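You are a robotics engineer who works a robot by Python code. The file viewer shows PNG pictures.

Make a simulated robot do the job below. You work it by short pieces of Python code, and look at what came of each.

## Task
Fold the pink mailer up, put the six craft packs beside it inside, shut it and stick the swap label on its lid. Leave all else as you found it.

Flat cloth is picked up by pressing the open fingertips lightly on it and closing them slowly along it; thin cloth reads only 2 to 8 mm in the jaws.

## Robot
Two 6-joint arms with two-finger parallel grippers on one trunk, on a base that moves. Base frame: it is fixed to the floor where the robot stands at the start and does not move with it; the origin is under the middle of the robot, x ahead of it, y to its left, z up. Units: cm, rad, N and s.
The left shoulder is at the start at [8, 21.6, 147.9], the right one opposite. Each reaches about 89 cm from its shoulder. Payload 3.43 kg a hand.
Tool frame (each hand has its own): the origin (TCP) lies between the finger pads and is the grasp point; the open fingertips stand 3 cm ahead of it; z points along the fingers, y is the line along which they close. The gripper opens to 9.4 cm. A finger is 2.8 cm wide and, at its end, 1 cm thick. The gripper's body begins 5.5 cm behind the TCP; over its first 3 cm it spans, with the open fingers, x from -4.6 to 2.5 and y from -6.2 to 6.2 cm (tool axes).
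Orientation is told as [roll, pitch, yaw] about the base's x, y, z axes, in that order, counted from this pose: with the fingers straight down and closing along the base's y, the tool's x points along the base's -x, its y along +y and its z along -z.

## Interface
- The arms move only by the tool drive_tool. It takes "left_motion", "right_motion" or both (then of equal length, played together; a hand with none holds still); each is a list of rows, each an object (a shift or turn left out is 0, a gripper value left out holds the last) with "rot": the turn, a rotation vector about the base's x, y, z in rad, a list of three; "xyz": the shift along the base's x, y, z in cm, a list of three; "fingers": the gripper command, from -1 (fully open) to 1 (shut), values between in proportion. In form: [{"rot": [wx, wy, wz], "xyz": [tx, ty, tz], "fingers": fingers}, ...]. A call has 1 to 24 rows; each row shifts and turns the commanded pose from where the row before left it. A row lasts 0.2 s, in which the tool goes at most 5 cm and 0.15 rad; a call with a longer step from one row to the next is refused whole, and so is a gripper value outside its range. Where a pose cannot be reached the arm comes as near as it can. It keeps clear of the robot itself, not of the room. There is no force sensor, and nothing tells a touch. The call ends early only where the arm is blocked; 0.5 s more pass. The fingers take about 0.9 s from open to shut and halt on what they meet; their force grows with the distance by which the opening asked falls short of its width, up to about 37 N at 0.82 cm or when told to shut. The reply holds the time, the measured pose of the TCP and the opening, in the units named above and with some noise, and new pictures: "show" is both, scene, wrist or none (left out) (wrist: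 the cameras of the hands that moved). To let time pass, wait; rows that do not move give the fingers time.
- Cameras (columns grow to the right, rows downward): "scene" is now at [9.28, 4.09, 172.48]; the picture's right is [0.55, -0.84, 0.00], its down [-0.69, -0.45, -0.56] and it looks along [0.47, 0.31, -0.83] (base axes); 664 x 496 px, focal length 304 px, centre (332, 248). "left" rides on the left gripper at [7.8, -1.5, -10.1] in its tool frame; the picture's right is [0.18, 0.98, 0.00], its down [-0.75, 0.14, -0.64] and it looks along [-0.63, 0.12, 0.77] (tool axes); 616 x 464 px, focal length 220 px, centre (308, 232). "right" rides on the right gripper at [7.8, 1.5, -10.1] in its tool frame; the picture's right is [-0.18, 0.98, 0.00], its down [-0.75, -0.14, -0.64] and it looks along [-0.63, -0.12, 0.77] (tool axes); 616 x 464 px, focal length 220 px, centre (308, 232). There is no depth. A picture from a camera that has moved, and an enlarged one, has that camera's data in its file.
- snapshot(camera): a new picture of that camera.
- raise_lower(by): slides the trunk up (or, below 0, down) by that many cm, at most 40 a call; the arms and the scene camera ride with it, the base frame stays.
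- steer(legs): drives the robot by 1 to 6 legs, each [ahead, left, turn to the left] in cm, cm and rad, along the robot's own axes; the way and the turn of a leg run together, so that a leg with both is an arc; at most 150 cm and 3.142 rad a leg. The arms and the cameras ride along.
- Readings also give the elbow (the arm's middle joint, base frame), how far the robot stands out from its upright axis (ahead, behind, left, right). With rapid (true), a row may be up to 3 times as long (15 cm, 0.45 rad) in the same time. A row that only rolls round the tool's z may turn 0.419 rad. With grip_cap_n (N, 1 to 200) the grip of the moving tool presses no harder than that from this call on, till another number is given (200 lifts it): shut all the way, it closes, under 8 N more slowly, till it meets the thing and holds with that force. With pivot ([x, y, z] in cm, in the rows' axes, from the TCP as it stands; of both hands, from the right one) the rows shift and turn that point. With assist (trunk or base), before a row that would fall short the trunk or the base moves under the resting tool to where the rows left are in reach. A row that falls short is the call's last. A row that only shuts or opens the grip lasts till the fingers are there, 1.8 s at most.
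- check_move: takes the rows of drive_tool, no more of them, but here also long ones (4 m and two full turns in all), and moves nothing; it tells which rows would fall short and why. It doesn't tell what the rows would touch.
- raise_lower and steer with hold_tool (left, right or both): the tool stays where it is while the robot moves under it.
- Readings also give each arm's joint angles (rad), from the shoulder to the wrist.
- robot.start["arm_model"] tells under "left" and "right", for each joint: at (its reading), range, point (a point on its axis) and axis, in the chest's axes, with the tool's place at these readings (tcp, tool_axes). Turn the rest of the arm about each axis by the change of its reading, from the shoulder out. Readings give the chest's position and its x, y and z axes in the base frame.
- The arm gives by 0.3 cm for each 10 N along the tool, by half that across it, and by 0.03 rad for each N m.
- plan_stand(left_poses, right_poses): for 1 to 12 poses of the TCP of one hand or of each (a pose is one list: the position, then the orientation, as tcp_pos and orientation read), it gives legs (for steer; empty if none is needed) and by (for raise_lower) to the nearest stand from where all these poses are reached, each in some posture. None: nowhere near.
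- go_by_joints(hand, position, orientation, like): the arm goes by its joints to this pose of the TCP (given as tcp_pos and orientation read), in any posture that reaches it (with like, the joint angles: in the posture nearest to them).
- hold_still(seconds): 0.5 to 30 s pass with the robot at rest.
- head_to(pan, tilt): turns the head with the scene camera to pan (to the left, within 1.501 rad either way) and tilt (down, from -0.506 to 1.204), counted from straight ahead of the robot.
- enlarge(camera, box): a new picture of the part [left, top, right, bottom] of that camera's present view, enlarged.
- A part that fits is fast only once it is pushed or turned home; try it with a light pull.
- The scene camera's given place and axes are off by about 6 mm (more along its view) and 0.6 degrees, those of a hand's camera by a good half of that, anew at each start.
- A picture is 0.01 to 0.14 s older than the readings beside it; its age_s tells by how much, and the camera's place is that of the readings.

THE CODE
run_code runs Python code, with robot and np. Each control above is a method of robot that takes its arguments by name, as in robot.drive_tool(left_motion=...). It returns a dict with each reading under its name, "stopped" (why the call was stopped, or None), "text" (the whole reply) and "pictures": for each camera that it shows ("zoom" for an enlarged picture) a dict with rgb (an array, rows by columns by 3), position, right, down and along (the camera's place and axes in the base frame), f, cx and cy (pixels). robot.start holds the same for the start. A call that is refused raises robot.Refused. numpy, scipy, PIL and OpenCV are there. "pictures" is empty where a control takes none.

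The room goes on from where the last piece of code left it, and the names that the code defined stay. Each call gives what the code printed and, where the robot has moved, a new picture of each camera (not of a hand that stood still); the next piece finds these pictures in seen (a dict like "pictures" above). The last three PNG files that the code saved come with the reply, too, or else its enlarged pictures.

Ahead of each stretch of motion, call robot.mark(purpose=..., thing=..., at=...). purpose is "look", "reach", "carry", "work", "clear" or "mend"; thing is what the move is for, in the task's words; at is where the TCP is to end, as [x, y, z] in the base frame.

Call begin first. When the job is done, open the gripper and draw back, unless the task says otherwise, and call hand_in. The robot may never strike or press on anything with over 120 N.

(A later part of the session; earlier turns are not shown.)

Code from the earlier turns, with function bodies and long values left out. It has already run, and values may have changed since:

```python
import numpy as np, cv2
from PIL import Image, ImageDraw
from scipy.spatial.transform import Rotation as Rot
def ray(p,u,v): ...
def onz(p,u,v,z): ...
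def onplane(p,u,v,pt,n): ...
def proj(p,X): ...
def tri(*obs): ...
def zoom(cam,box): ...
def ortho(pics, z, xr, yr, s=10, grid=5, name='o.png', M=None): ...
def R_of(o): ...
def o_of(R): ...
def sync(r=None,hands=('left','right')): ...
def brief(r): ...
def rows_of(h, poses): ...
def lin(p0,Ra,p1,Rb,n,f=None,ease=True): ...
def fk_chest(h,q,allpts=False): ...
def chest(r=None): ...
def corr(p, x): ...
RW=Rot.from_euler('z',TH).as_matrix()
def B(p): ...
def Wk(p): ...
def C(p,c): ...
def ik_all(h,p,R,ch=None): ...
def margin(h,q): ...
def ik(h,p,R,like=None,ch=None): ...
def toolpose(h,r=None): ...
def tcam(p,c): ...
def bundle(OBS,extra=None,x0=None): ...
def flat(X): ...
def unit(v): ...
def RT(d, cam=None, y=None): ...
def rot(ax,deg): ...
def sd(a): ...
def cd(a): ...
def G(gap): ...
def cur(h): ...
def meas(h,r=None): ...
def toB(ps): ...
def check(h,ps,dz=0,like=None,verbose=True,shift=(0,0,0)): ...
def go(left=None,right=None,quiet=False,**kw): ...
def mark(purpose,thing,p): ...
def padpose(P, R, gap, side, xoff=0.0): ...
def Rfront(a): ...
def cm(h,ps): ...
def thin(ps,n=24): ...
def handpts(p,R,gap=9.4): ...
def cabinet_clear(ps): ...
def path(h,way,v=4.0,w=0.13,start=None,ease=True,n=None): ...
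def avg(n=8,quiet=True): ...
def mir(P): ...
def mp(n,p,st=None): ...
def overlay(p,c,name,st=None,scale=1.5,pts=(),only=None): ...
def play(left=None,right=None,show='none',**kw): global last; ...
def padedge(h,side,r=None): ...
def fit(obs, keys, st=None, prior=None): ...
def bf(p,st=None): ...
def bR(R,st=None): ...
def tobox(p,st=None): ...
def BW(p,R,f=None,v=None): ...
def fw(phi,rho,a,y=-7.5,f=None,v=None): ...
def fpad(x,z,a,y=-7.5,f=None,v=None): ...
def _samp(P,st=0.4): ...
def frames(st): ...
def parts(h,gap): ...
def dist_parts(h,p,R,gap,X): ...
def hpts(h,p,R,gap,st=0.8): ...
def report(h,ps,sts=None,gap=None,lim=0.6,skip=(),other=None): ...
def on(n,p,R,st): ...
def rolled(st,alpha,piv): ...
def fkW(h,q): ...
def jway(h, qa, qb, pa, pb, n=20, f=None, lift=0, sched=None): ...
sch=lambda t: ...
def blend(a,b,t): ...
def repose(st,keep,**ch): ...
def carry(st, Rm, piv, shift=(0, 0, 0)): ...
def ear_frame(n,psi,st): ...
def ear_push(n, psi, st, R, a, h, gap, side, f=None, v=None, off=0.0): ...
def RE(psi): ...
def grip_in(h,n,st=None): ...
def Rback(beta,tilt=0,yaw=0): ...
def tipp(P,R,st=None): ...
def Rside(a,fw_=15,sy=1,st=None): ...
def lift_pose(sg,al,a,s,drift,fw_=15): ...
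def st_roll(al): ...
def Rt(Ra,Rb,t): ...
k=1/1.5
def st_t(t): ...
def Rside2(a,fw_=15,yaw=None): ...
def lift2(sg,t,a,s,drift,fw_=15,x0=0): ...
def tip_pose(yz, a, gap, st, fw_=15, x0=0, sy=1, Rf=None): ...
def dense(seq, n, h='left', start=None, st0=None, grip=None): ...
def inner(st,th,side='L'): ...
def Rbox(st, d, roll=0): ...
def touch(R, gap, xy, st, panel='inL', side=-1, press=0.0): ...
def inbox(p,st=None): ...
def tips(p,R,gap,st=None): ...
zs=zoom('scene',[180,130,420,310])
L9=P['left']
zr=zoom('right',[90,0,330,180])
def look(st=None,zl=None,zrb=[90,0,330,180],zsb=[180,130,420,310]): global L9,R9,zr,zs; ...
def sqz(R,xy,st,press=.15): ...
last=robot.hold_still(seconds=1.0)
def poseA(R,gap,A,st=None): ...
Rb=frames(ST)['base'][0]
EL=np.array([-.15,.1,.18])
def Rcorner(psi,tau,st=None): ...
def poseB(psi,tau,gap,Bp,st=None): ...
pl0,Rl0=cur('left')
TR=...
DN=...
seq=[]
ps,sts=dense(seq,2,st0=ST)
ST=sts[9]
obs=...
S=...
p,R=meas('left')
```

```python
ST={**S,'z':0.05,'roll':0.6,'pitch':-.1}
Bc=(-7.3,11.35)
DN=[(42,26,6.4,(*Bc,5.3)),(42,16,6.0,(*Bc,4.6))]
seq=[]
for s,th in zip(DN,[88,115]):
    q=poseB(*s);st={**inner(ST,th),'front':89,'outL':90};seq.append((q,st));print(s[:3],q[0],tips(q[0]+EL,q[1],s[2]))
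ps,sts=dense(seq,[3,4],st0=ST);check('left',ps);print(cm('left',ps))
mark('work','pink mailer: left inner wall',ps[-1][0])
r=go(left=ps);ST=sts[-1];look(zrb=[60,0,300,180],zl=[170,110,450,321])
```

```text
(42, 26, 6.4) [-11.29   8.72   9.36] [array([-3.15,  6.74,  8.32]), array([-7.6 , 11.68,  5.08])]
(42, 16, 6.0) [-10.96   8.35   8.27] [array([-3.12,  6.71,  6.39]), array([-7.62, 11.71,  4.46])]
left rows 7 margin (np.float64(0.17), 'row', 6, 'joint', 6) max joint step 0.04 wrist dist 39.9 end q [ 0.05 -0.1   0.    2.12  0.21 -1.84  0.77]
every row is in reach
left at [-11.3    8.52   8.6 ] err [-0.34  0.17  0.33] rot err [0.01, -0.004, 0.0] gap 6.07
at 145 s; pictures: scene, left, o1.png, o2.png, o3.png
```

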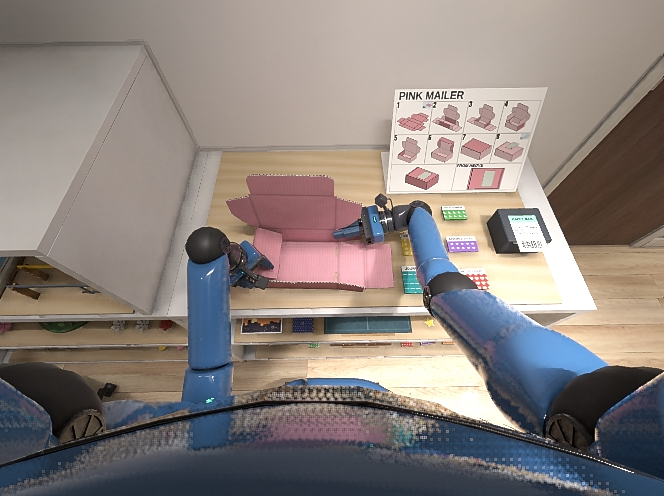

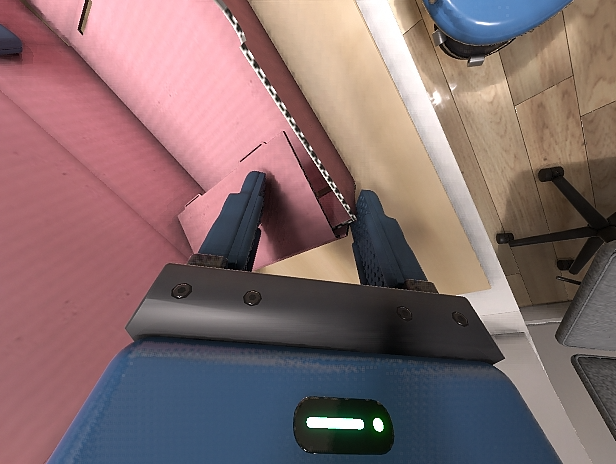

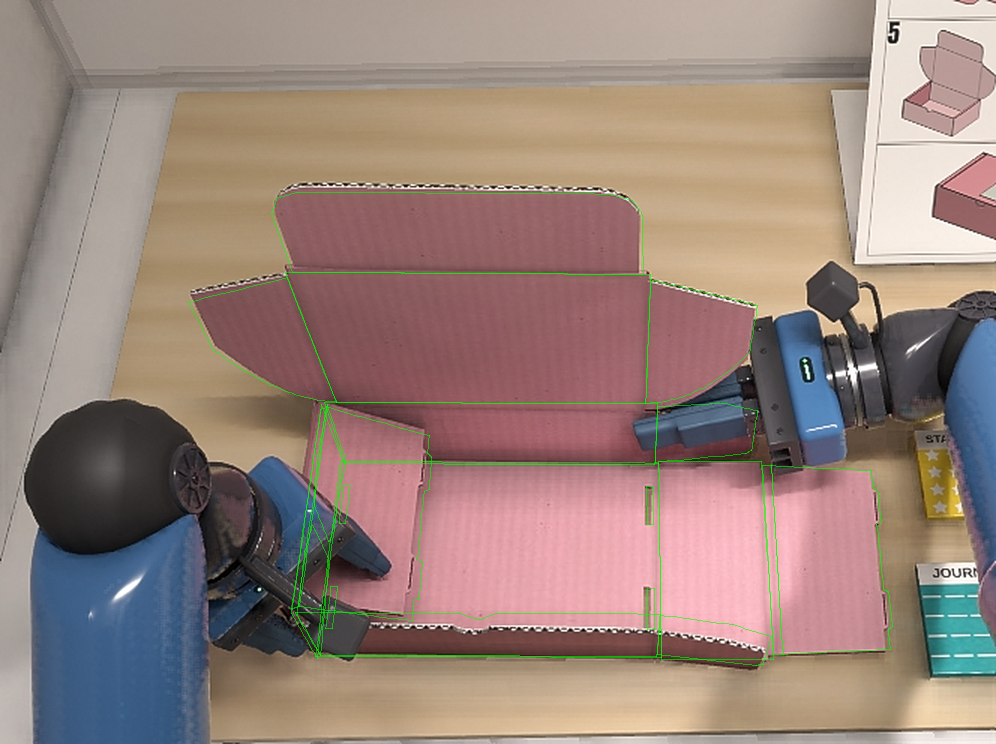

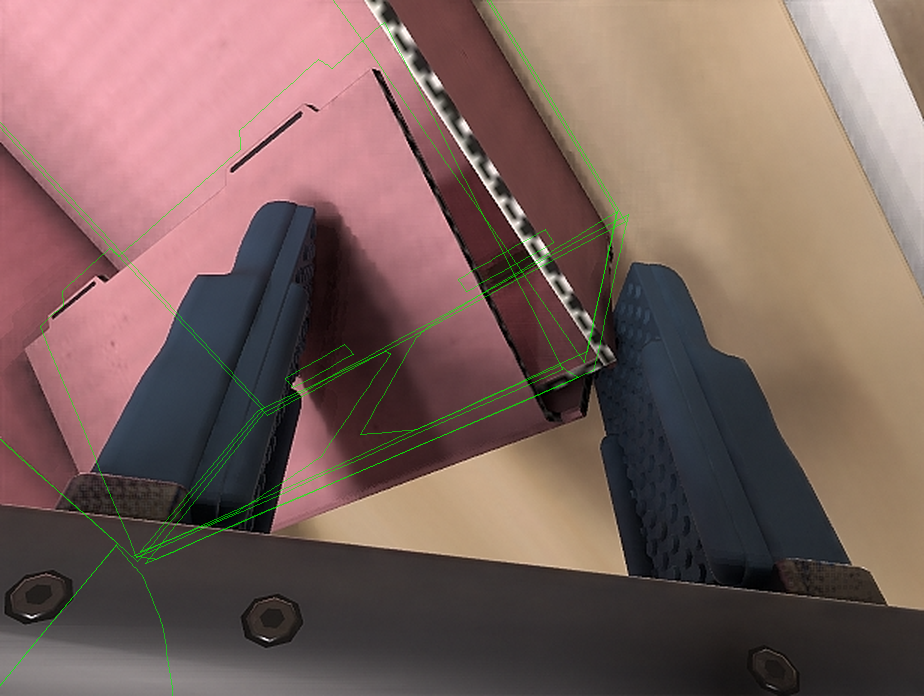

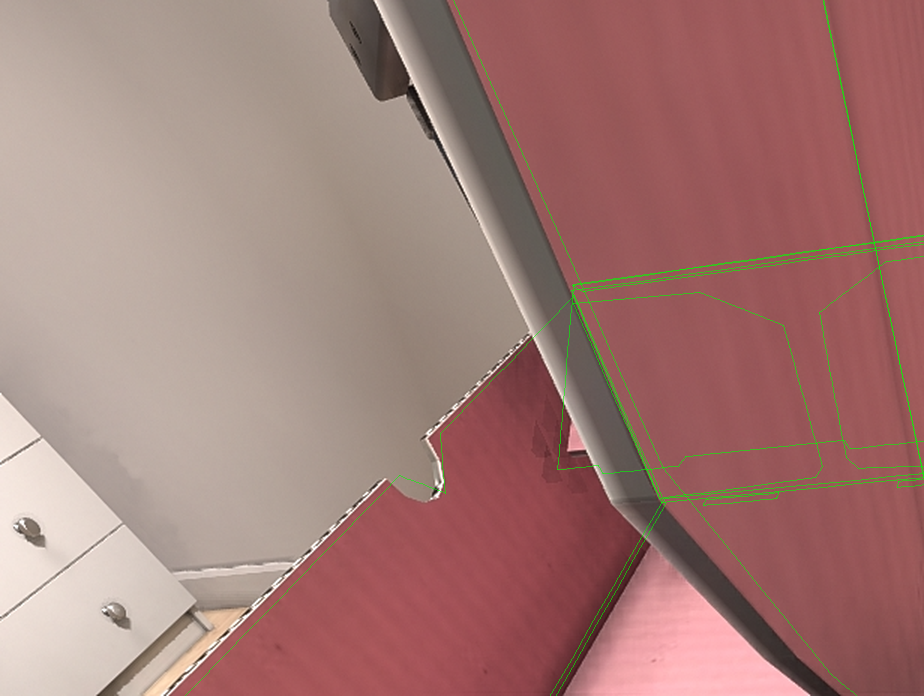

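```python
obs=[(zs,'s','inL',(-6.8,26.48),402*k,614*k),(zs,'s','inL',(6.8,26.48),424*k,431*k),(zs,'s','lid',(29.15,10.28),286*k,266*k),(zs,'s','lid',(29.15,-10.28),650*k,273*k),(zs,'s','fearR',(-12.9,-18),765*k,648*k),
(zs,'s','inR',(-6.8,-26.48),884*k,652*k),(zs,'s','inR',(6.8,-26.48),873*k,470*k),(zs,'s','base',(5.46,-10.7),648*k,488*k),(zs,'s','front',(-14.7,-11.07),658*k,633*k),(zs,'s','outL',(7.53,18.73,-.2),312*k,402*k),
(L9,'l','inL',(-7.17,19.38,-.1),548*k,412*k),(L9,'l','inL',(-6.8,26.48,-.2),373*k,69*k),(L9,'l','outL',(-7.53,18.73,-.1),583*k,412*k),(L9,'l','inL',(6.8,26.48,-.2),26*k,348*k),(L9,'l','outL',(-7.53,11.4,-.1),612*k,222*k),(L9,'l','front',(-14.7,11.1,-.1),610*k,360*k),
(zr,'r','inL',(-6.8,26.48),568*k,455*k)]
K2=['x','y','z','yaw','roll','pitch','back','lid','front','outL','spL','inL','fearR'];PR={'spL':.005,'inL':.005,'z':1,'roll':.3,'pitch':.3,'back':.05}
S=fit(obs,K2,{**ST,'z':0,'roll':0.3,'pitch':-.3},prior=PR)
p,R=meas('left');print(tips(p,R,6.07,S))
print([inbox(p+R@np.array([sx*1.4,3.03,3]),S) for sx in(-1,0,1)])
print(inbox(mp('outL',(-7.53,11.35+5,-.2),S),S),inbox(mp('front',(-7.4-5,11.15,-.2),S),S))
print(grip_in('right','back',S),last['right_finger_gap']);pr_,Rr_=meas('right');print(pr_-cur('right')[0],Rot.from_matrix(Rr_@cur('right')[1].T).as_rotvec().round(3).tolist())
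overlay(L9,'l','o2.png',S,pts=[p+R@np.array([sx*1.4,sy*3.03,3]) for sx in(-1,1) for sy in(-1,1)])
```

```text
{'x': -5.01, 'y': -1.3, 'z': -0.08, 'yaw': -2.05, 'roll': 0.39, 'pitch': -0.21, 'back': 87.18, 'lid': 4.92, 'front': 81.11, 'outL': 86.38, 'spL': 54.97, 'inL': 60.4, 'fearR': -5.36} res cm [0.08, -0.06, 0.04, -0.16, 0.03, 0.02, 0.01, -0.01, 0.14, 0.01, 0.22, -0.02, -0.08, 0.2, 0.16, -0.17, -0.13, -0.26, 0.11, -0.2, 0.21, -0.1, 0.07, -0.07, 0.18, -0.09, 0.08, -0.04, 0.12, 0.28, 0.22, -0.09, 0.15, -0.13]
[array([-3.72,  6.59,  6.69]), array([-8.36, 11.58,  4.8 ])]
[array([-7.01, 12.18,  4.95]), array([-8.03, 11.22,  4.94]), array([-9.05, 10.27,  4.92])]
[-7.53 11.77  4.88] [-8.27 11.15  4.82]
(array([ 13.79, -12.67,  -0.02]), array([[ 0.97,  0.1 , -0.21],
       [ 0.2 ,  0.15,  0.97],
       [ 0.13, -0.98,  0.12]])) 0.66
[ 0.52 -0.13  0.07] [-0.024, 0.01, -0.016]
at 145 s; pictures: o2.png
```

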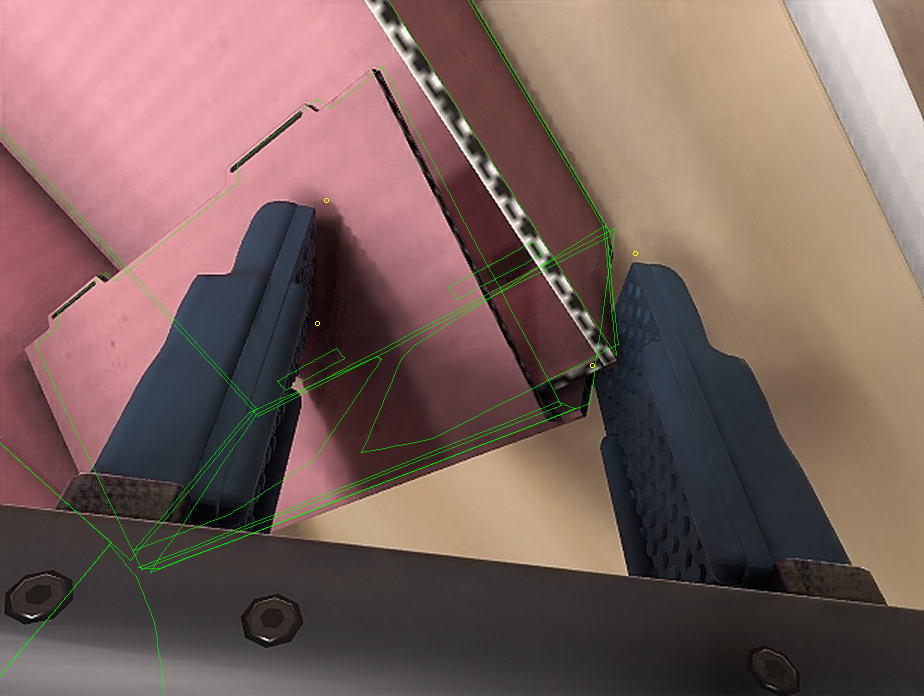

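```python
ST={**S,'z':0.0,'roll':0.3,'pitch':-.1}
def poseAB(A,Bp,st=None):
    v=np.array(Bp,float)-A;L=np.linalg.norm(v);psi=np.degrees(np.arctan2(-v[0],v[1]));tau=np.degrees(np.arcsin(-v[2]/L));return poseB(psi,tau,L-.5,Bp,st),(round(psi,1),round(tau,1),round(L-.5,2))
EL=np.array([-.25,.13,.25])
s1={**ST,'x':ST['x']-.1,'yaw':ST['yaw']+.3}
seq=[]
for A,Bp,th in [((-3.72,6.9,6.2),(-7.5,11.25,4.7),120),((-3.8,7.9,4.3),(-7.45,11.25,3.6),143)]:
    q,info=poseAB(np.array(A),Bp,s1);st={**inner(s1,th),'front':87,'outL':90};seq.append((q,st));print(info,q[0]);report('left',[(q[0]+EL,q[1],q[2])],st,lim=0.8)
ps,sts=dense(seq,[3,4],st0=ST);check('left',ps);print(cm('left',ps))
```

```text
(np.float64(41.0), np.float64(14.6), np.float64(5.45)) [-10.84   8.54   8.08]
left near: f+/outL -0.0@0, f+/front 0.1@0, f-/inL 0.1@0, f+/fearL 0.1@0, F+/outL 0.5@0, F+/front 0.6@0, F+/fearL 0.6@0, f+/spL 0.8@0, F+/spL 0.8@0
(np.float64(47.5), np.float64(8.0), np.float64(4.5)) [-10.68   8.74   6.68]
left near: f-/inL -0.3@0, f+/outL -0.1@0, f+/fearL 0.0@0, f+/front 0.0@0, F+/outL 0.2@0, F+/front 0.3@0, F+/fearL 0.3@0, F-/inL 0.5@0, F+/spL 0.7@0
left rows 7 margin (np.float64(0.12), 'row', 6, 'joint', 6) max joint step 0.03 wrist dist 42.0 end q [-0.01 -0.05  0.    2.04  0.09 -1.88  0.86]
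every row is in reach
at 145 s; pictures: scene
```

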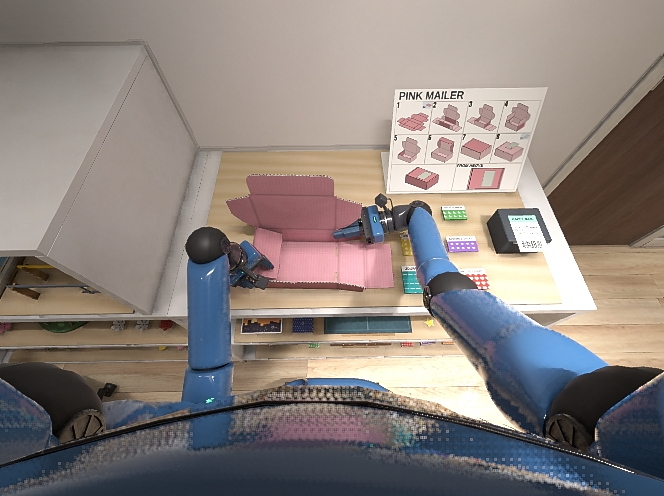

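```python
def spread(ps,g0,lead=1,step=.33):
    # turn the stepwise grip of dense() into a ramp, in steps the gripper takes directly
    f=[p[2] for p in ps];g=[None if x is None else (1-x)/2*9.4 for x in f];kx=[-1];kg=[g0]
    for i in range(len(ps)):
        if g[i] is not None and (i==len(ps)-1 or g[i+1] is None or abs(g[i+1]-g[i])>1e-6): kx.append(i);kg.append(g[i])
    ramp=np.interp(np.arange(len(ps))+lead,kx,kg);out=[];c=g0
    for i,(p,R,_) in enumerate(ps):
        t=ramp[i];rest=abs(kg[-1]-t)
        if abs(t-c)>=step and (rest<1e-6 or rest>=step): out.append((p,R,G(t)));c=t
        else: out.append((p,R,None))
    return out
ps=spread(ps,6.0);print([None if p[2] is None else round((1-p[2])/2*9.4,2) for p in ps])
mark('work','pink mailer: left inner wall',ps[-1][0])
r=go(left=ps);ST=sts[-1];look(zrb=[60,0,300,180],zl=[170,110,450,321])
def rstat():
    pr_,Rr_=meas('right');print('right err',pr_-cur('right')[0],Rot.from_matrix(Rr_@cur('right')[1].T).as_rotvec().round(3).tolist(),last['right_finger_gap'])
rstat()
```

```text
[5.64, None, 5.22, None, None, 4.5, None]
left at [-11.01   8.85   6.97] err [-0.33  0.11  0.29] rot err [0.006, 0.002, -0.004] gap 4.38
right err [ 0.42 -0.12  0.1 ] [-0.018, 0.011, -0.016] 0.67
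at 147 s; pictures: scene, left, o1.png, o2.png, o3.png
```

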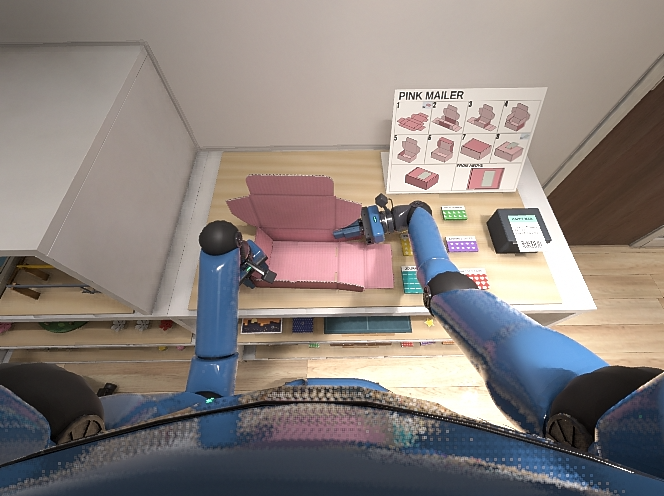

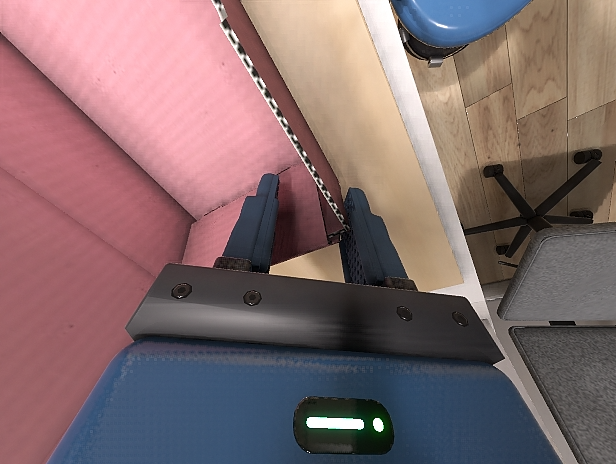

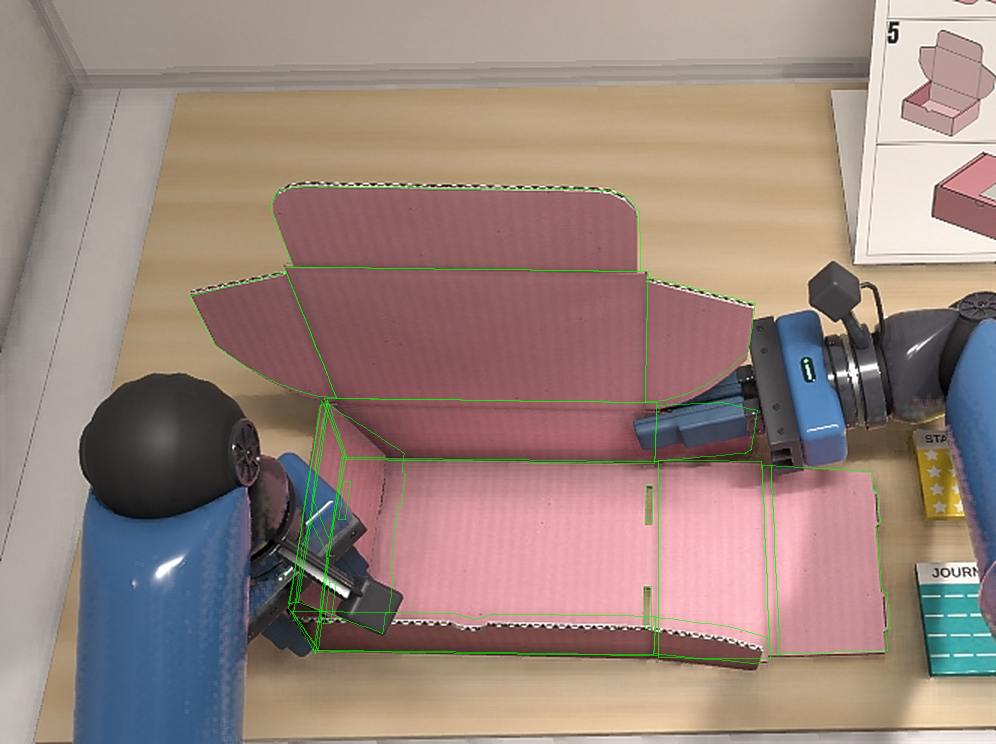

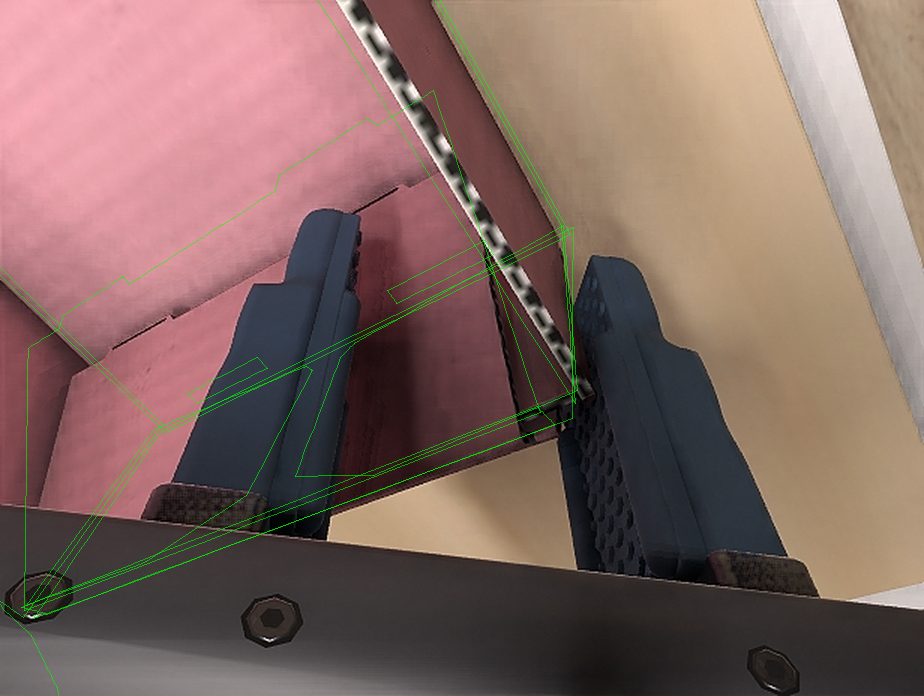

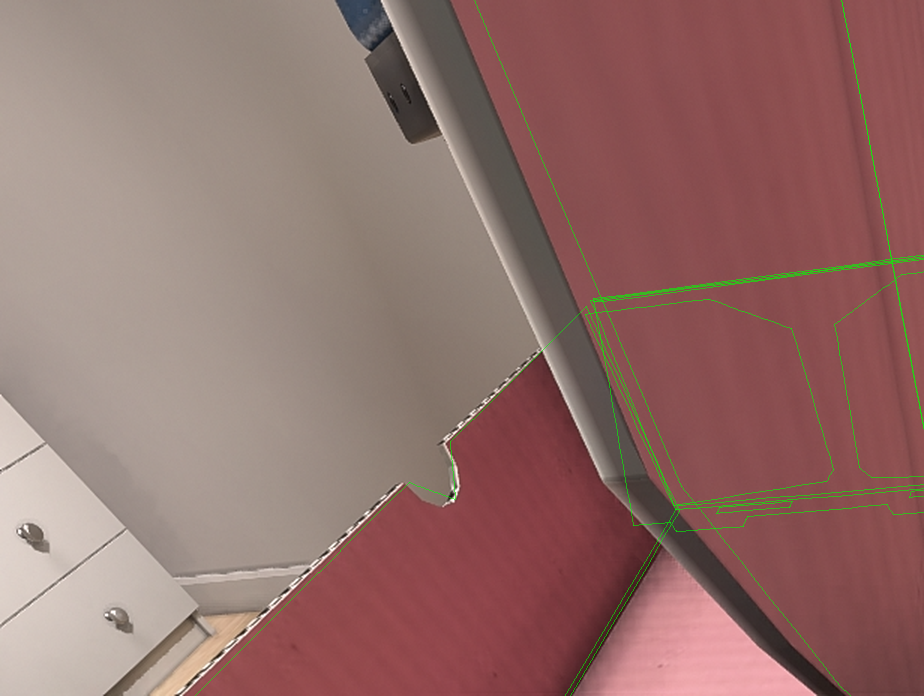

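```python
obs=[(zs,'s','inL',(6.8,26.48),386*k,459*k),(zs,'s','lid',(29.15,10.28),285*k,265*k),(zs,'s','lid',(29.15,-10.28),646*k,272*k),(zs,'s','fearR',(-12.9,-18),764*k,648*k),
(zs,'s','inR',(-6.8,-26.48),884*k,653*k),(zs,'s','inR',(6.8,-26.48),872*k,471*k),(zs,'s','base',(5.46,-10.7),648*k,488*k),(zs,'s','front',(-14.7,-11.07),657*k,630*k),(zs,'s','outL',(7.53,18.73,-.2),317*k,400*k),(zs,'s','front',(-14.7,11.07),298*k,619*k),
(L9,'l','inL',(-7.17,19.38,-.1),526*k,438*k),(L9,'l','inL',(-5.4,26.48,-.2),410*k,188*k),(L9,'l','outL',(-7.53,18.73,-.1),566*k,425*k),(L9,'l','inL',(6.8,26.48,-.2),73*k,375*k),(L9,'l','outL',(-7.53,11.4,-.1),563*k,235*k),(L9,'l','front',(-14.7,11.1,-.1),586*k,394*k)]
S=fit(obs,K2,{**ST,'z':0,'roll':0.3,'pitch':-.3},prior=PR)
p,R=meas('left');g=last['left_finger_gap'];print(tips(p,R,g,S))
print([inbox(p+R@np.array([sx*1.4,g/2,3]),S) for sx in(-1,0,1)],[inbox(p+R@np.array([sx*1.4,-g/2,3]),S) for sx in(-1,0,1)])
overlay(L9,'l','o2.png',S,pts=[p+R@np.array([sx*1.4,sy*g/2,3]) for sx in(-1,1) for sy in(-1,1)])
```

```text
{'x': -4.89, 'y': -1.32, 'z': -0.24, 'yaw': -2.33, 'roll': 0.16, 'pitch': -0.3, 'back': 87.35, 'lid': 4.36, 'front': 82.33, 'outL': 88.02, 'spL': 56.31, 'inL': 100.83, 'fearR': -6.41} res cm [-0.12, -0.28, 0.1, 0.01, 0.16, 0.01, 0.09, 0.01, 0.15, -0.08, -0.0, 0.15, 0.17, -0.19, -0.16, -0.25, 0.04, -0.11, -0.45, -0.08, 0.14, -0.12, 0.07, -0.19, 0.02, 0.1, 0.05, -0.07, 0.03, -0.01, 0.24, -0.1]
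[array([-4.22,  7.88,  4.59]), array([-8.17, 11.47,  3.89])]
[array([-6.86, 12.17,  3.96]), array([-7.8 , 11.13,  3.96]), array([-8.74, 10.1 ,  3.95])] [array([-3.65,  9.25,  4.53]), array([-4.59,  8.22,  4.52]), array([-5.53,  7.18,  4.52])]
at 147 s; pictures: o2.png
```

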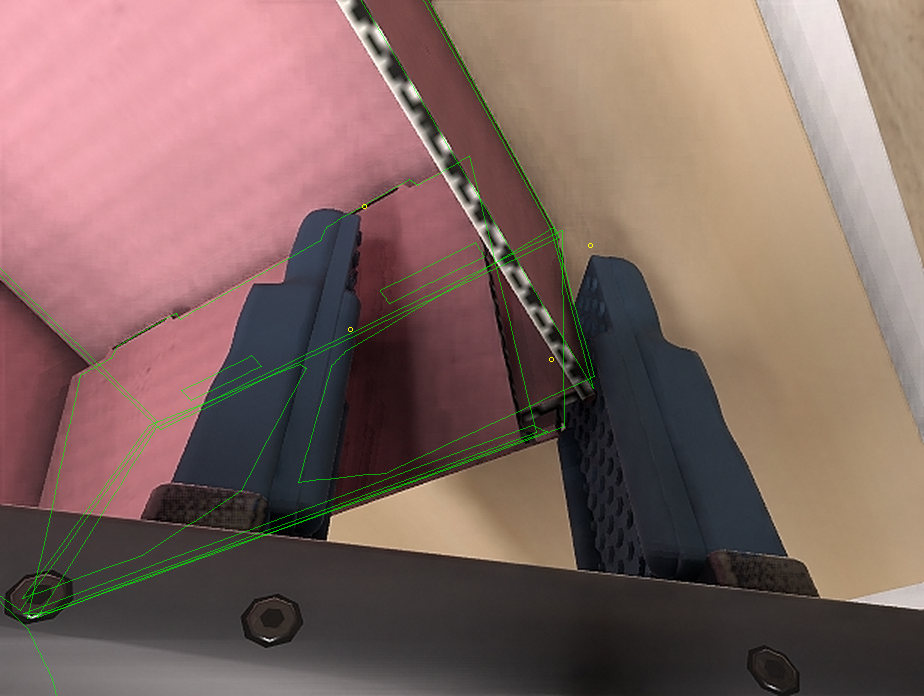

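```python
ST={**S,'z':-0.05,'roll':0.2,'pitch':-.1}
def poseB(psi,tau,gap,Bp,st=None,beta=0):
    R=Rcorner(psi,tau,st);R=rot(R[:,1],beta)@R;Fb=frames(st or ST)['base'];return (Fb[0]@np.array(Bp,float)+Fb[1]-R@np.array([0,gap/2,3.0])-EL,R,G(gap))
EL=np.array([-.3,.12,.27])
s1={**ST,'x':ST['x']-.1,'yaw':ST['yaw']+.3}
seq=[]
for a,b_,th in [((51,2,3.85,(-7.4,11.35,2.7)),-3,166),((54,0,3.1,(-7.3,11.5,1.6)),-6,180)]:
    q=poseB(*a,st=s1,beta=b_);st={**inner(s1,th),'front':87,'outL':90};seq.append((q,st));p,R=q[0]+EL,q[1];g=a[2]
    print(inbox(p+R[:,2],s1)-inbox(p,s1),[inbox(p+R@np.array([sx*1.4,-g/2,zz]),s1) for sx in(-1,1) for zz in(3,-2.5)]);report('left',[(p,R,q[2])],st,lim=0.8)
ps,sts=dense(seq,[3,4],st0=ST);check('left',ps);print(cm('left',ps))
ps=spread(ps,4.45);print([None if p[2] is None else round((1-p[2])/2*9.4,2) for p in ps])
```

```text
[ 0.06  0.02 -1.  ] [array([-3.53, 10.02,  2.91]), array([-3.86,  9.91,  8.4 ]), array([-5.29,  7.84,  2.76]), array([-5.62,  7.74,  8.25])]
left near: f-/inL -0.2@0, f+/outL -0.1@0, F+/outL -0.0@0, F+/front 0.0@0, F+/fearL 0.0@0, f+/fearL 0.0@0, f+/front 0.0@0, F-/inL 0.3@0, F+/spL 0.3@0, F+/inL 0.7@0, F-/spL 0.8@0
[ 0.06  0.08 -0.99] [array([-3.97, 10.8 ,  1.75]), array([-4.31, 10.34,  7.22]), array([-5.61,  8.55,  1.45]), array([-5.95,  8.09,  6.92])]
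left near: F+/front -0.1@0, F+/fearL -0.1@0, F+/outL -0.1@0, f+/outL -0.1@0, f-/inL -0.0@0, f+/front -0.0@0, f+/fearL 0.0@0, F+/spL 0.2@0, F-/inL 0.2@0, F-/spL 0.4@0, f-/fearL 0.4@0, f-/outL 0.6@0, F+/inL 0.6@0, F-/fearL 0.6@0, f+/inL 0.7@0, F-/outL 0.8@0
left rows 7 margin (np.float64(0.11), 'row', 2, 'joint', 6) max joint step 0.04 wrist dist 44.4 end q [-0.11 -0.04  0.    1.95 -0.1  -1.86  1.01]
every row is in reach
[4.05, None, 3.66, None, None, 3.1, None]
at 147 s; pictures: scene
```

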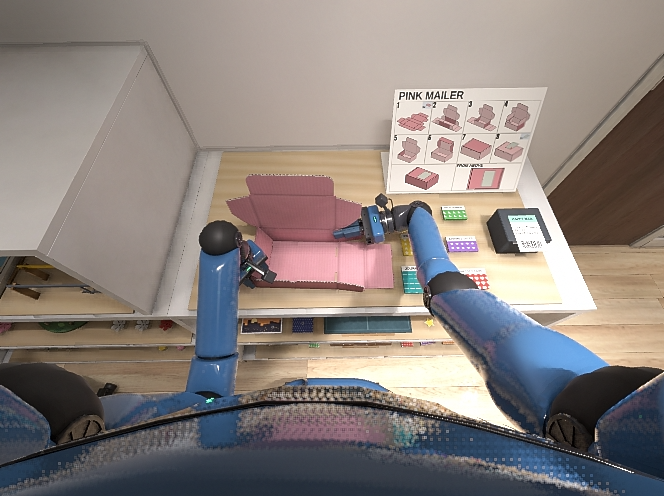

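```python
mark('work','pink mailer: left inner wall tabs',ps[-1][0])
r=go(left=ps);ST=sts[-1];look(zrb=[60,0,300,180],zl=[170,110,450,321]);rstat();print(r['text'])
```

```text
left at [-10.95   9.19   5.09] err [-0.39  0.1   0.8 ] rot err [-0.003, -0.003, -0.01] gap 3.43
right err [ 0.31 -0.3   0.11] [-0.013, 0.011, -0.02] 0.67
time: 149.2
left_tcp_pos: [45.85, 77.58, 86.23]
left_orientation: [-0.004, -0.108, 1.065]
left_finger_gap: 3.43
left_joint angles: [-0.103, -0.04, 0.0, 1.983, -0.093, -1.88, 0.993]
left_elbow: [14.04, 74.51, 98.66]
right_tcp_pos: [62.49, 56.42, 87.33]
right_orientation: [0.276, 1.371, -1.025]
right_finger_gap: 0.67
right_joint angles: [0.037, 0.536, 0.0, 0.686, 1.333, -1.649, 1.143]
right_elbow: [39.42, 33.71, 105.56]
left joints allow a turn about the tool's z of: [4.014, -1.92]
trunk travel left (down, up): [-68.1, 15.9]
robot x, y, heading: [7.07, 52.02, 0.141]
stands out: [63.4, 36.6, 32.6, 33.9]
chest position: [6.71, 51.81, 134.93]
chest axes: [[0.9897, 0.1434, 0.0011], [-0.1434, 0.9897, 0.0008], [-0.001, -0.0009, 1.0]]
head pan, tilt: [0.0, 1.052]
at 149 s; pictures: scene, left, o1.png, o2.png, o3.png
```

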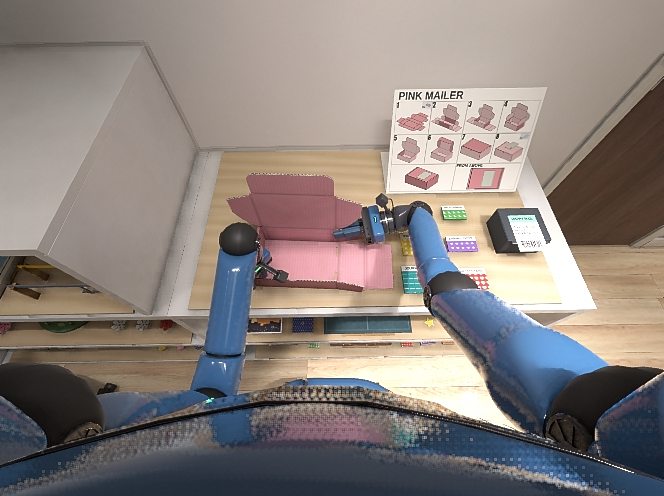

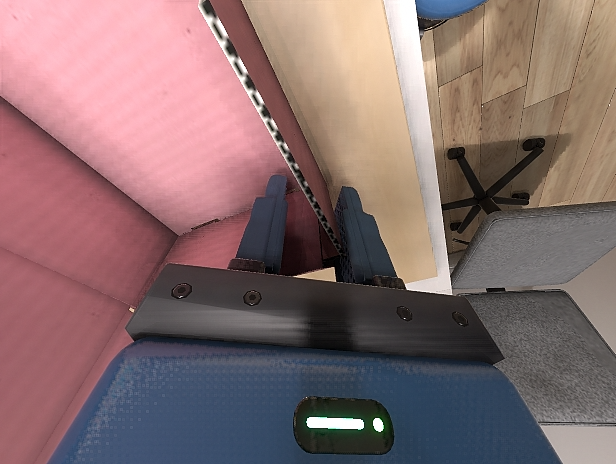

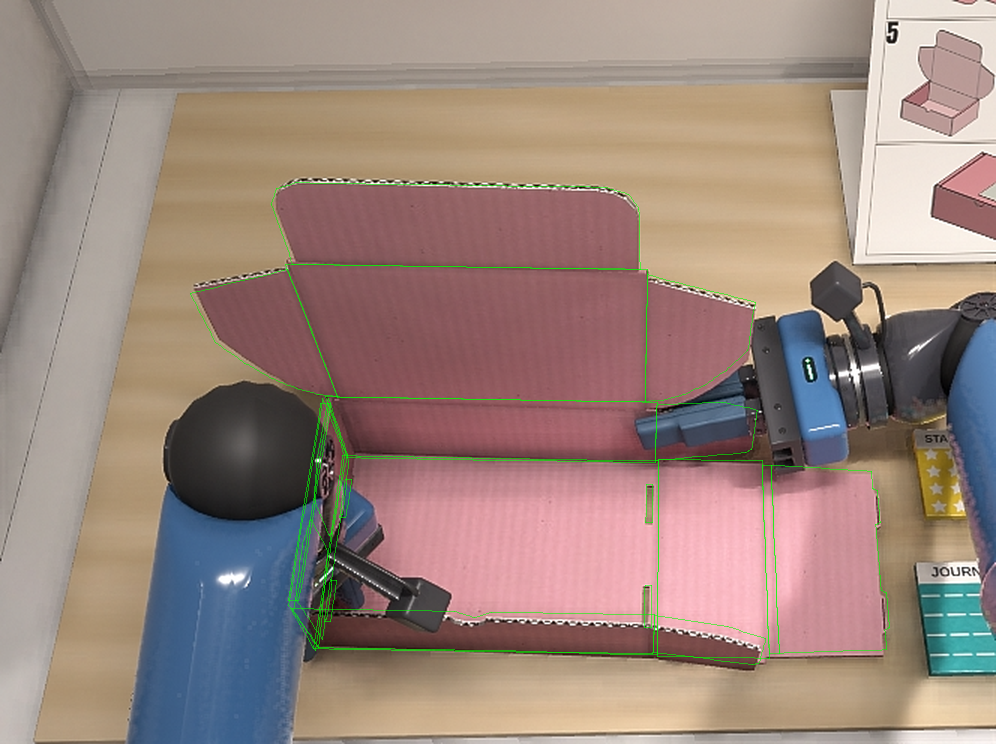

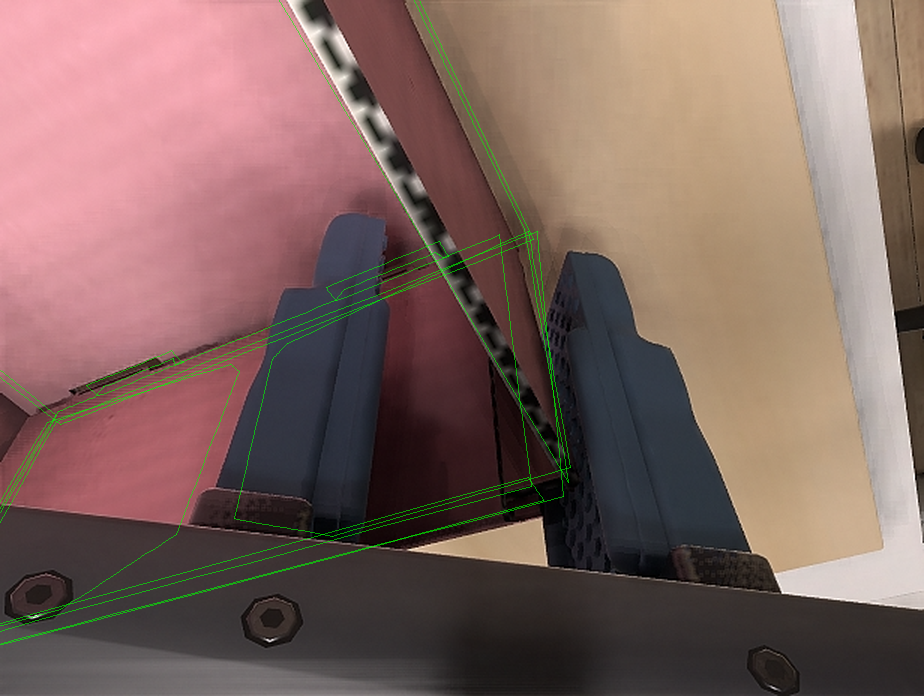

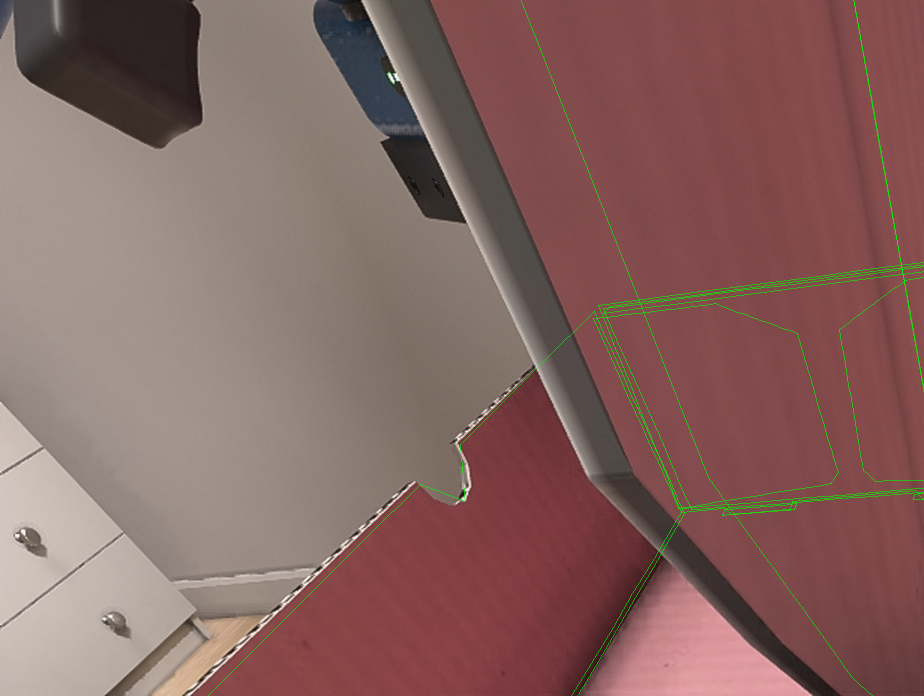

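```python
za=zoom('left',[165,195,265,270]);zb=zoom('left',[265,165,365,290]);zc=zoom('scene',[245,215,295,275])
overlay(za,'l','o1.png',ST,only=['inL']);Image.fromarray(np.clip((za['rgb']/255.)**.7*255,0,255).astype('uint8')).resize((924,696),Image.LANCZOS).save('o2.png')
im=Image.fromarray(np.clip((zb['rgb']/255.)**.55*255,0,255).astype('uint8'));im.resize((int(im.width*1.5),int(im.height*1.5)),Image.LANCZOS).save('o3.png')
```

```text
at 149 s; pictures: o1.png, o2.png, o3.png
```

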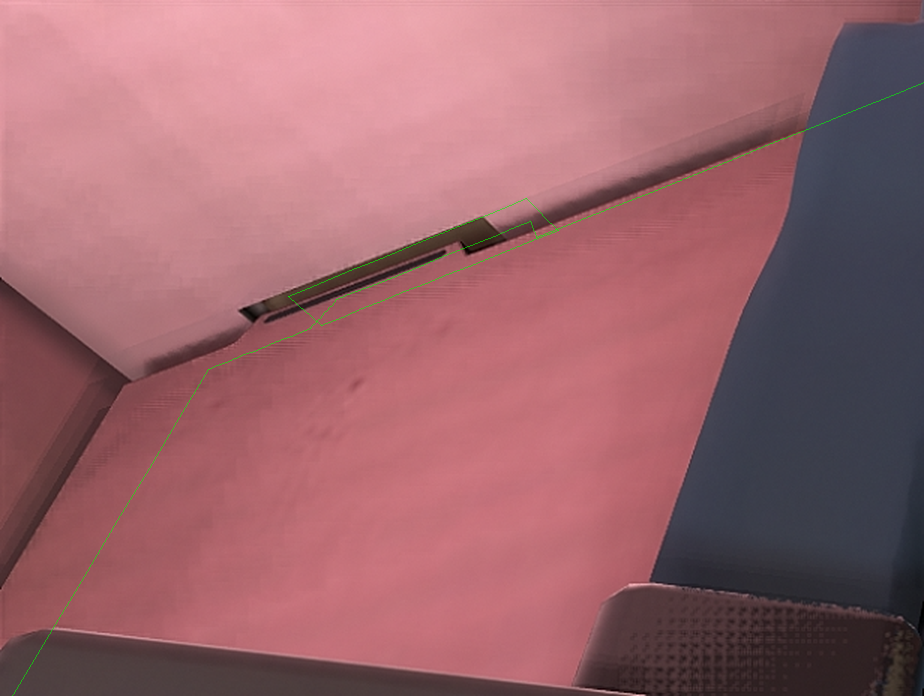

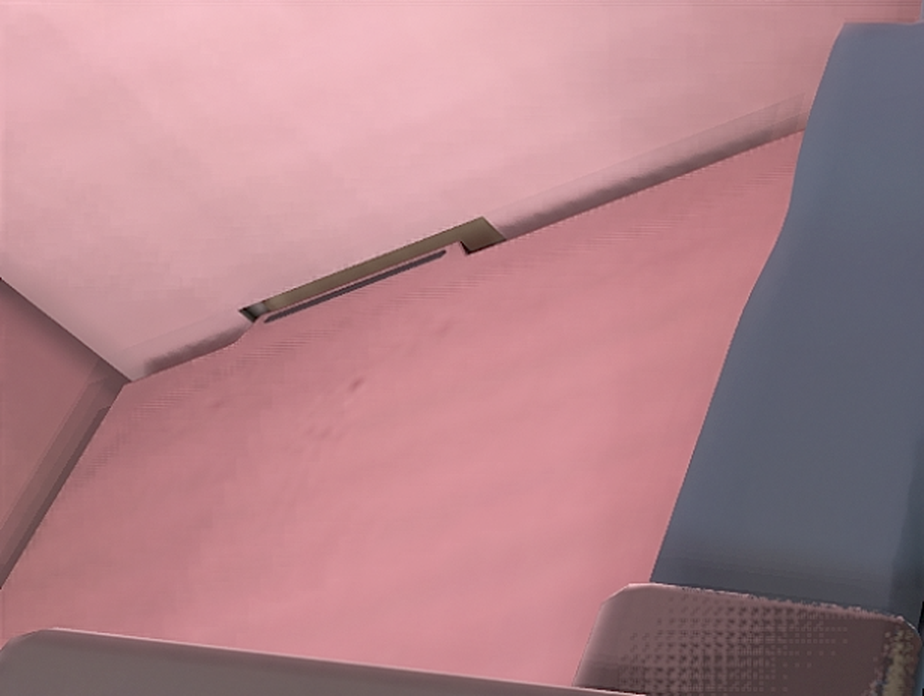

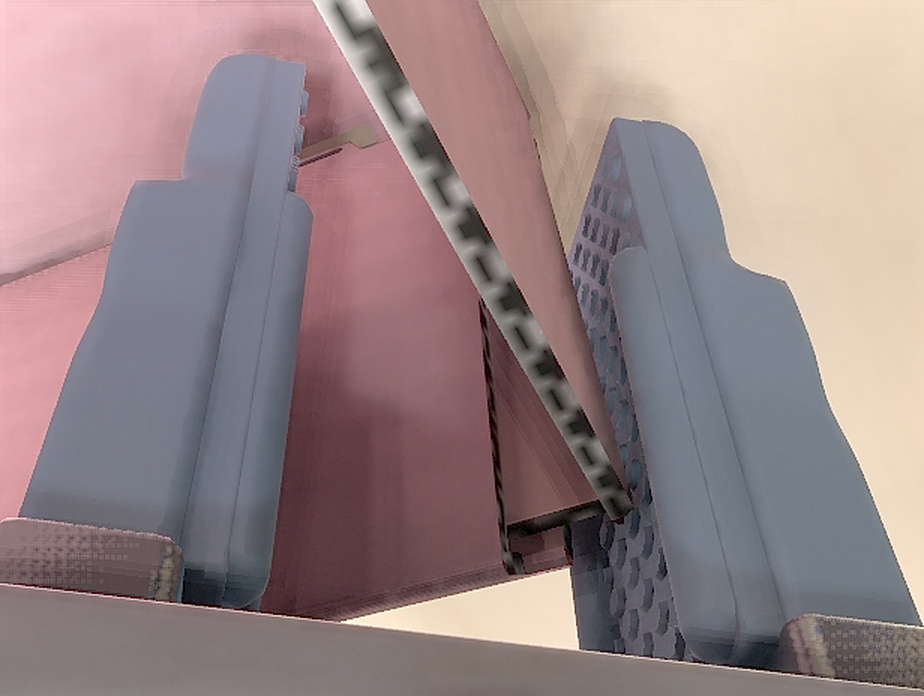

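```python
obs=[(zs,'s','lid',(29.15,10.28),287*k,261*k),(zs,'s','lid',(29.15,-10.28),646*k,271*k),(zs,'s','fearR',(-12.9,-18),759*k,648*k),
(zs,'s','inR',(-6.8,-26.48),881*k,657*k),(zs,'s','inR',(6.8,-26.48),872*k,472*k),(zs,'s','base',(5.46,-10.7),650*k,488*k),(zs,'s','front',(-14.7,-11.07),654*k,628*k),
(za,'l','base',(5.46,10.48),238*k,308*k),(za,'l','base',(2.41,10.48),483*k,216*k),(za,'l','base',(5.46,10.48),238*k,308*k),(za,'l','base',(2.41,10.48),483*k,216*k),(zb,'l','base',(-5.46,10.48),366*k,125*k),(zb,'l','front',(-14.7,11.17,-.1),622*k,513*k)]
S=fit(obs,['x','y','z','yaw','roll','pitch','back','lid','front','fearR'],{**ST,'z':0,'roll':0.0,'pitch':-.1},prior=PR)
def ray(pic,c,u,v,st):
    q=C(pic,c);d=q['along']+q['right']*(u-q['cx'])/q['f']+q['down']*(v-q['cy'])/q['f'];o=Wk(q['position']);d=RW.T@d
    return inbox(o,st),frames(st)['base'][0].T@d
def aty(pic,c,u,v,y,st,ax=1):
    o,d=ray(pic,c,u*k,v*k,st);return o+d*(y-o[ax])/d[ax]
print('cam',ray(za,'l',0,0,S)[0])
print('slot',aty(za,'l',238,308,0,S,2),aty(za,'l',483,216,0,S,2),aty(zb,'l',366,125,0,S,2))
for y in(10.5,10.65,10.8): print(y,[aty(za,'l',u,v,y,S) for u,v in[(258,318),(458,241),(466,254),(236,341),(125,384)]])
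print('top: inner root',aty(zb,'l',512,572,-7.17,S,0),'ear meets inner',aty(zb,'l',508,533,-7.17,S,0),'outer top',aty(zb,'l',570,562,-7.53,S,0),aty(zb,'l',568,528,-7.53,S,0))
p,R=meas('left');g=last['left_finger_gap']
print([inbox(p+R@np.array([sx*1.4,g/2,3]),S) for sx in(-1,0,1)],[inbox(p+R@np.array([sx*1.4,-g/2,3]),S) for sx in(-1,0,1)])
```

```text
{'x': -4.68, 'y': -1.24, 'z': -0.1, 'yaw': -3.56, 'roll': 0.02, 'pitch': -0.44, 'back': 87.34, 'lid': 4.8, 'front': 82.32, 'fearR': -5.81} res cm [-0.01, -0.07, 0.12, 0.07, 0.09, 0.01, 0.12, -0.11, 0.07, 0.26, 0.02, -0.28, -0.3, -0.19, 0.05, -0.02, -0.0, -0.01, 0.05, -0.02, -0.0, -0.01, -0.01, -0.0, 0.18, 0.02]
cam [-10.39   2.12  14.16]
slot [ 5.51 10.47  0.  ] [ 2.41 10.49  0.  ] [-5.46 10.48  0.  ]
10.5 [array([ 5.14, 10.5 ,  0.27]), array([ 2.63, 10.5 ,  0.24]), array([ 2.43, 10.5 ,  0.51]), array([ 5.29, 10.5 ,  0.52]), array([ 6.76, 10.5 ,  0.55])]
10.65 [array([ 5.41, 10.65,  0.02]), array([ 2.86, 10.65, -0.  ]), array([ 2.66, 10.65,  0.27]), array([ 5.57, 10.65,  0.28]), array([ 7.07, 10.65,  0.3 ])]
10.8 [array([ 5.69, 10.8 , -0.23]), array([ 3.1 , 10.8 , -0.25]), array([ 2.89, 10.8 ,  0.02]), array([ 5.86, 10.8 ,  0.03]), array([ 7.38, 10.8 ,  0.06])]
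top: inner root [-7.17 10.9   7.61] ear meets inner [-7.17 10.84  7.21] outer top [-7.53 11.56  7.16] [-7.53 11.59  6.73]
[array([-7.3 , 12.41,  2.4 ]), array([-8.1 , 11.27,  2.26]), array([-8.9 , 10.13,  2.11])] [array([-4.49, 10.44,  2.4 ]), array([-5.29,  9.3 ,  2.25]), array([-6.09,  8.16,  2.11])]
at 149 s; pictures: none, as the robot has not moved
```

```python
ST={**S,'spL':60,'inL':119,'outL':90}
p0,R0=cur('left');n=-R0[:,1]
tipc=p0+3*R0[:,2];R1=rot(R0[:,1],3)@R0
p1=p0+np.array([-.2,0,.8]);p2=tipc+np.array([-.3,0.05,.8])+.27*n-3*R1[:,2]
print(inbox(p0+R1[:,2])-inbox(p0))
ps=[((p0+p1)/2,R0,None),(p1,R0,None),((p1+p2)/2,Rt(R0,R1,.5),G(2.5)),(p2,R1,None),(p2,R1,None),(p2,R1,None)]
check('left',ps);print(cm('left',ps))
mark('work','pink mailer: front wall',p2)
r=go(left=ps);rstat()
def look2():
    global za,zb,zs
    za=zoom('left',[165,195,265,270]);zb=zoom('left',[265,165,365,290]);zs=zoom('scene',[180,130,420,310])
    overlay(zs,'s','o1.png',ST);Image.fromarray(np.clip((za['rgb']/255.)**.7*255,0,255).astype('uint8')).resize((924,696),Image.LANCZOS).save('o2.png')
    im=Image.fromarray(np.clip((zb['rgb']/255.)**.55*255,0,255).astype('uint8'));im.resize((int(im.width*1.5),int(im.height*1.5)),Image.LANCZOS).save('o3.png')
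look2()
```

```text
[ 0.02  0.05 -1.  ]
left rows 6 margin (np.float64(0.1), 'row', 5, 'joint', 6) max joint step 0.03 wrist dist 44.4 end q [-0.08 -0.01  0.    1.95 -0.05 -1.91  0.99]
every row is in reach
left at [-10.82   9.35   5.32] err [-0.27  0.25  0.22] rot err [0.067, -0.066, 0.9] gap 2.88
right err [ 0.35 -0.3   0.07] [-0.004, -0.892, 0.09] 0.64
at 151 s; pictures: scene, left, o1.png, o2.png, o3.png
```

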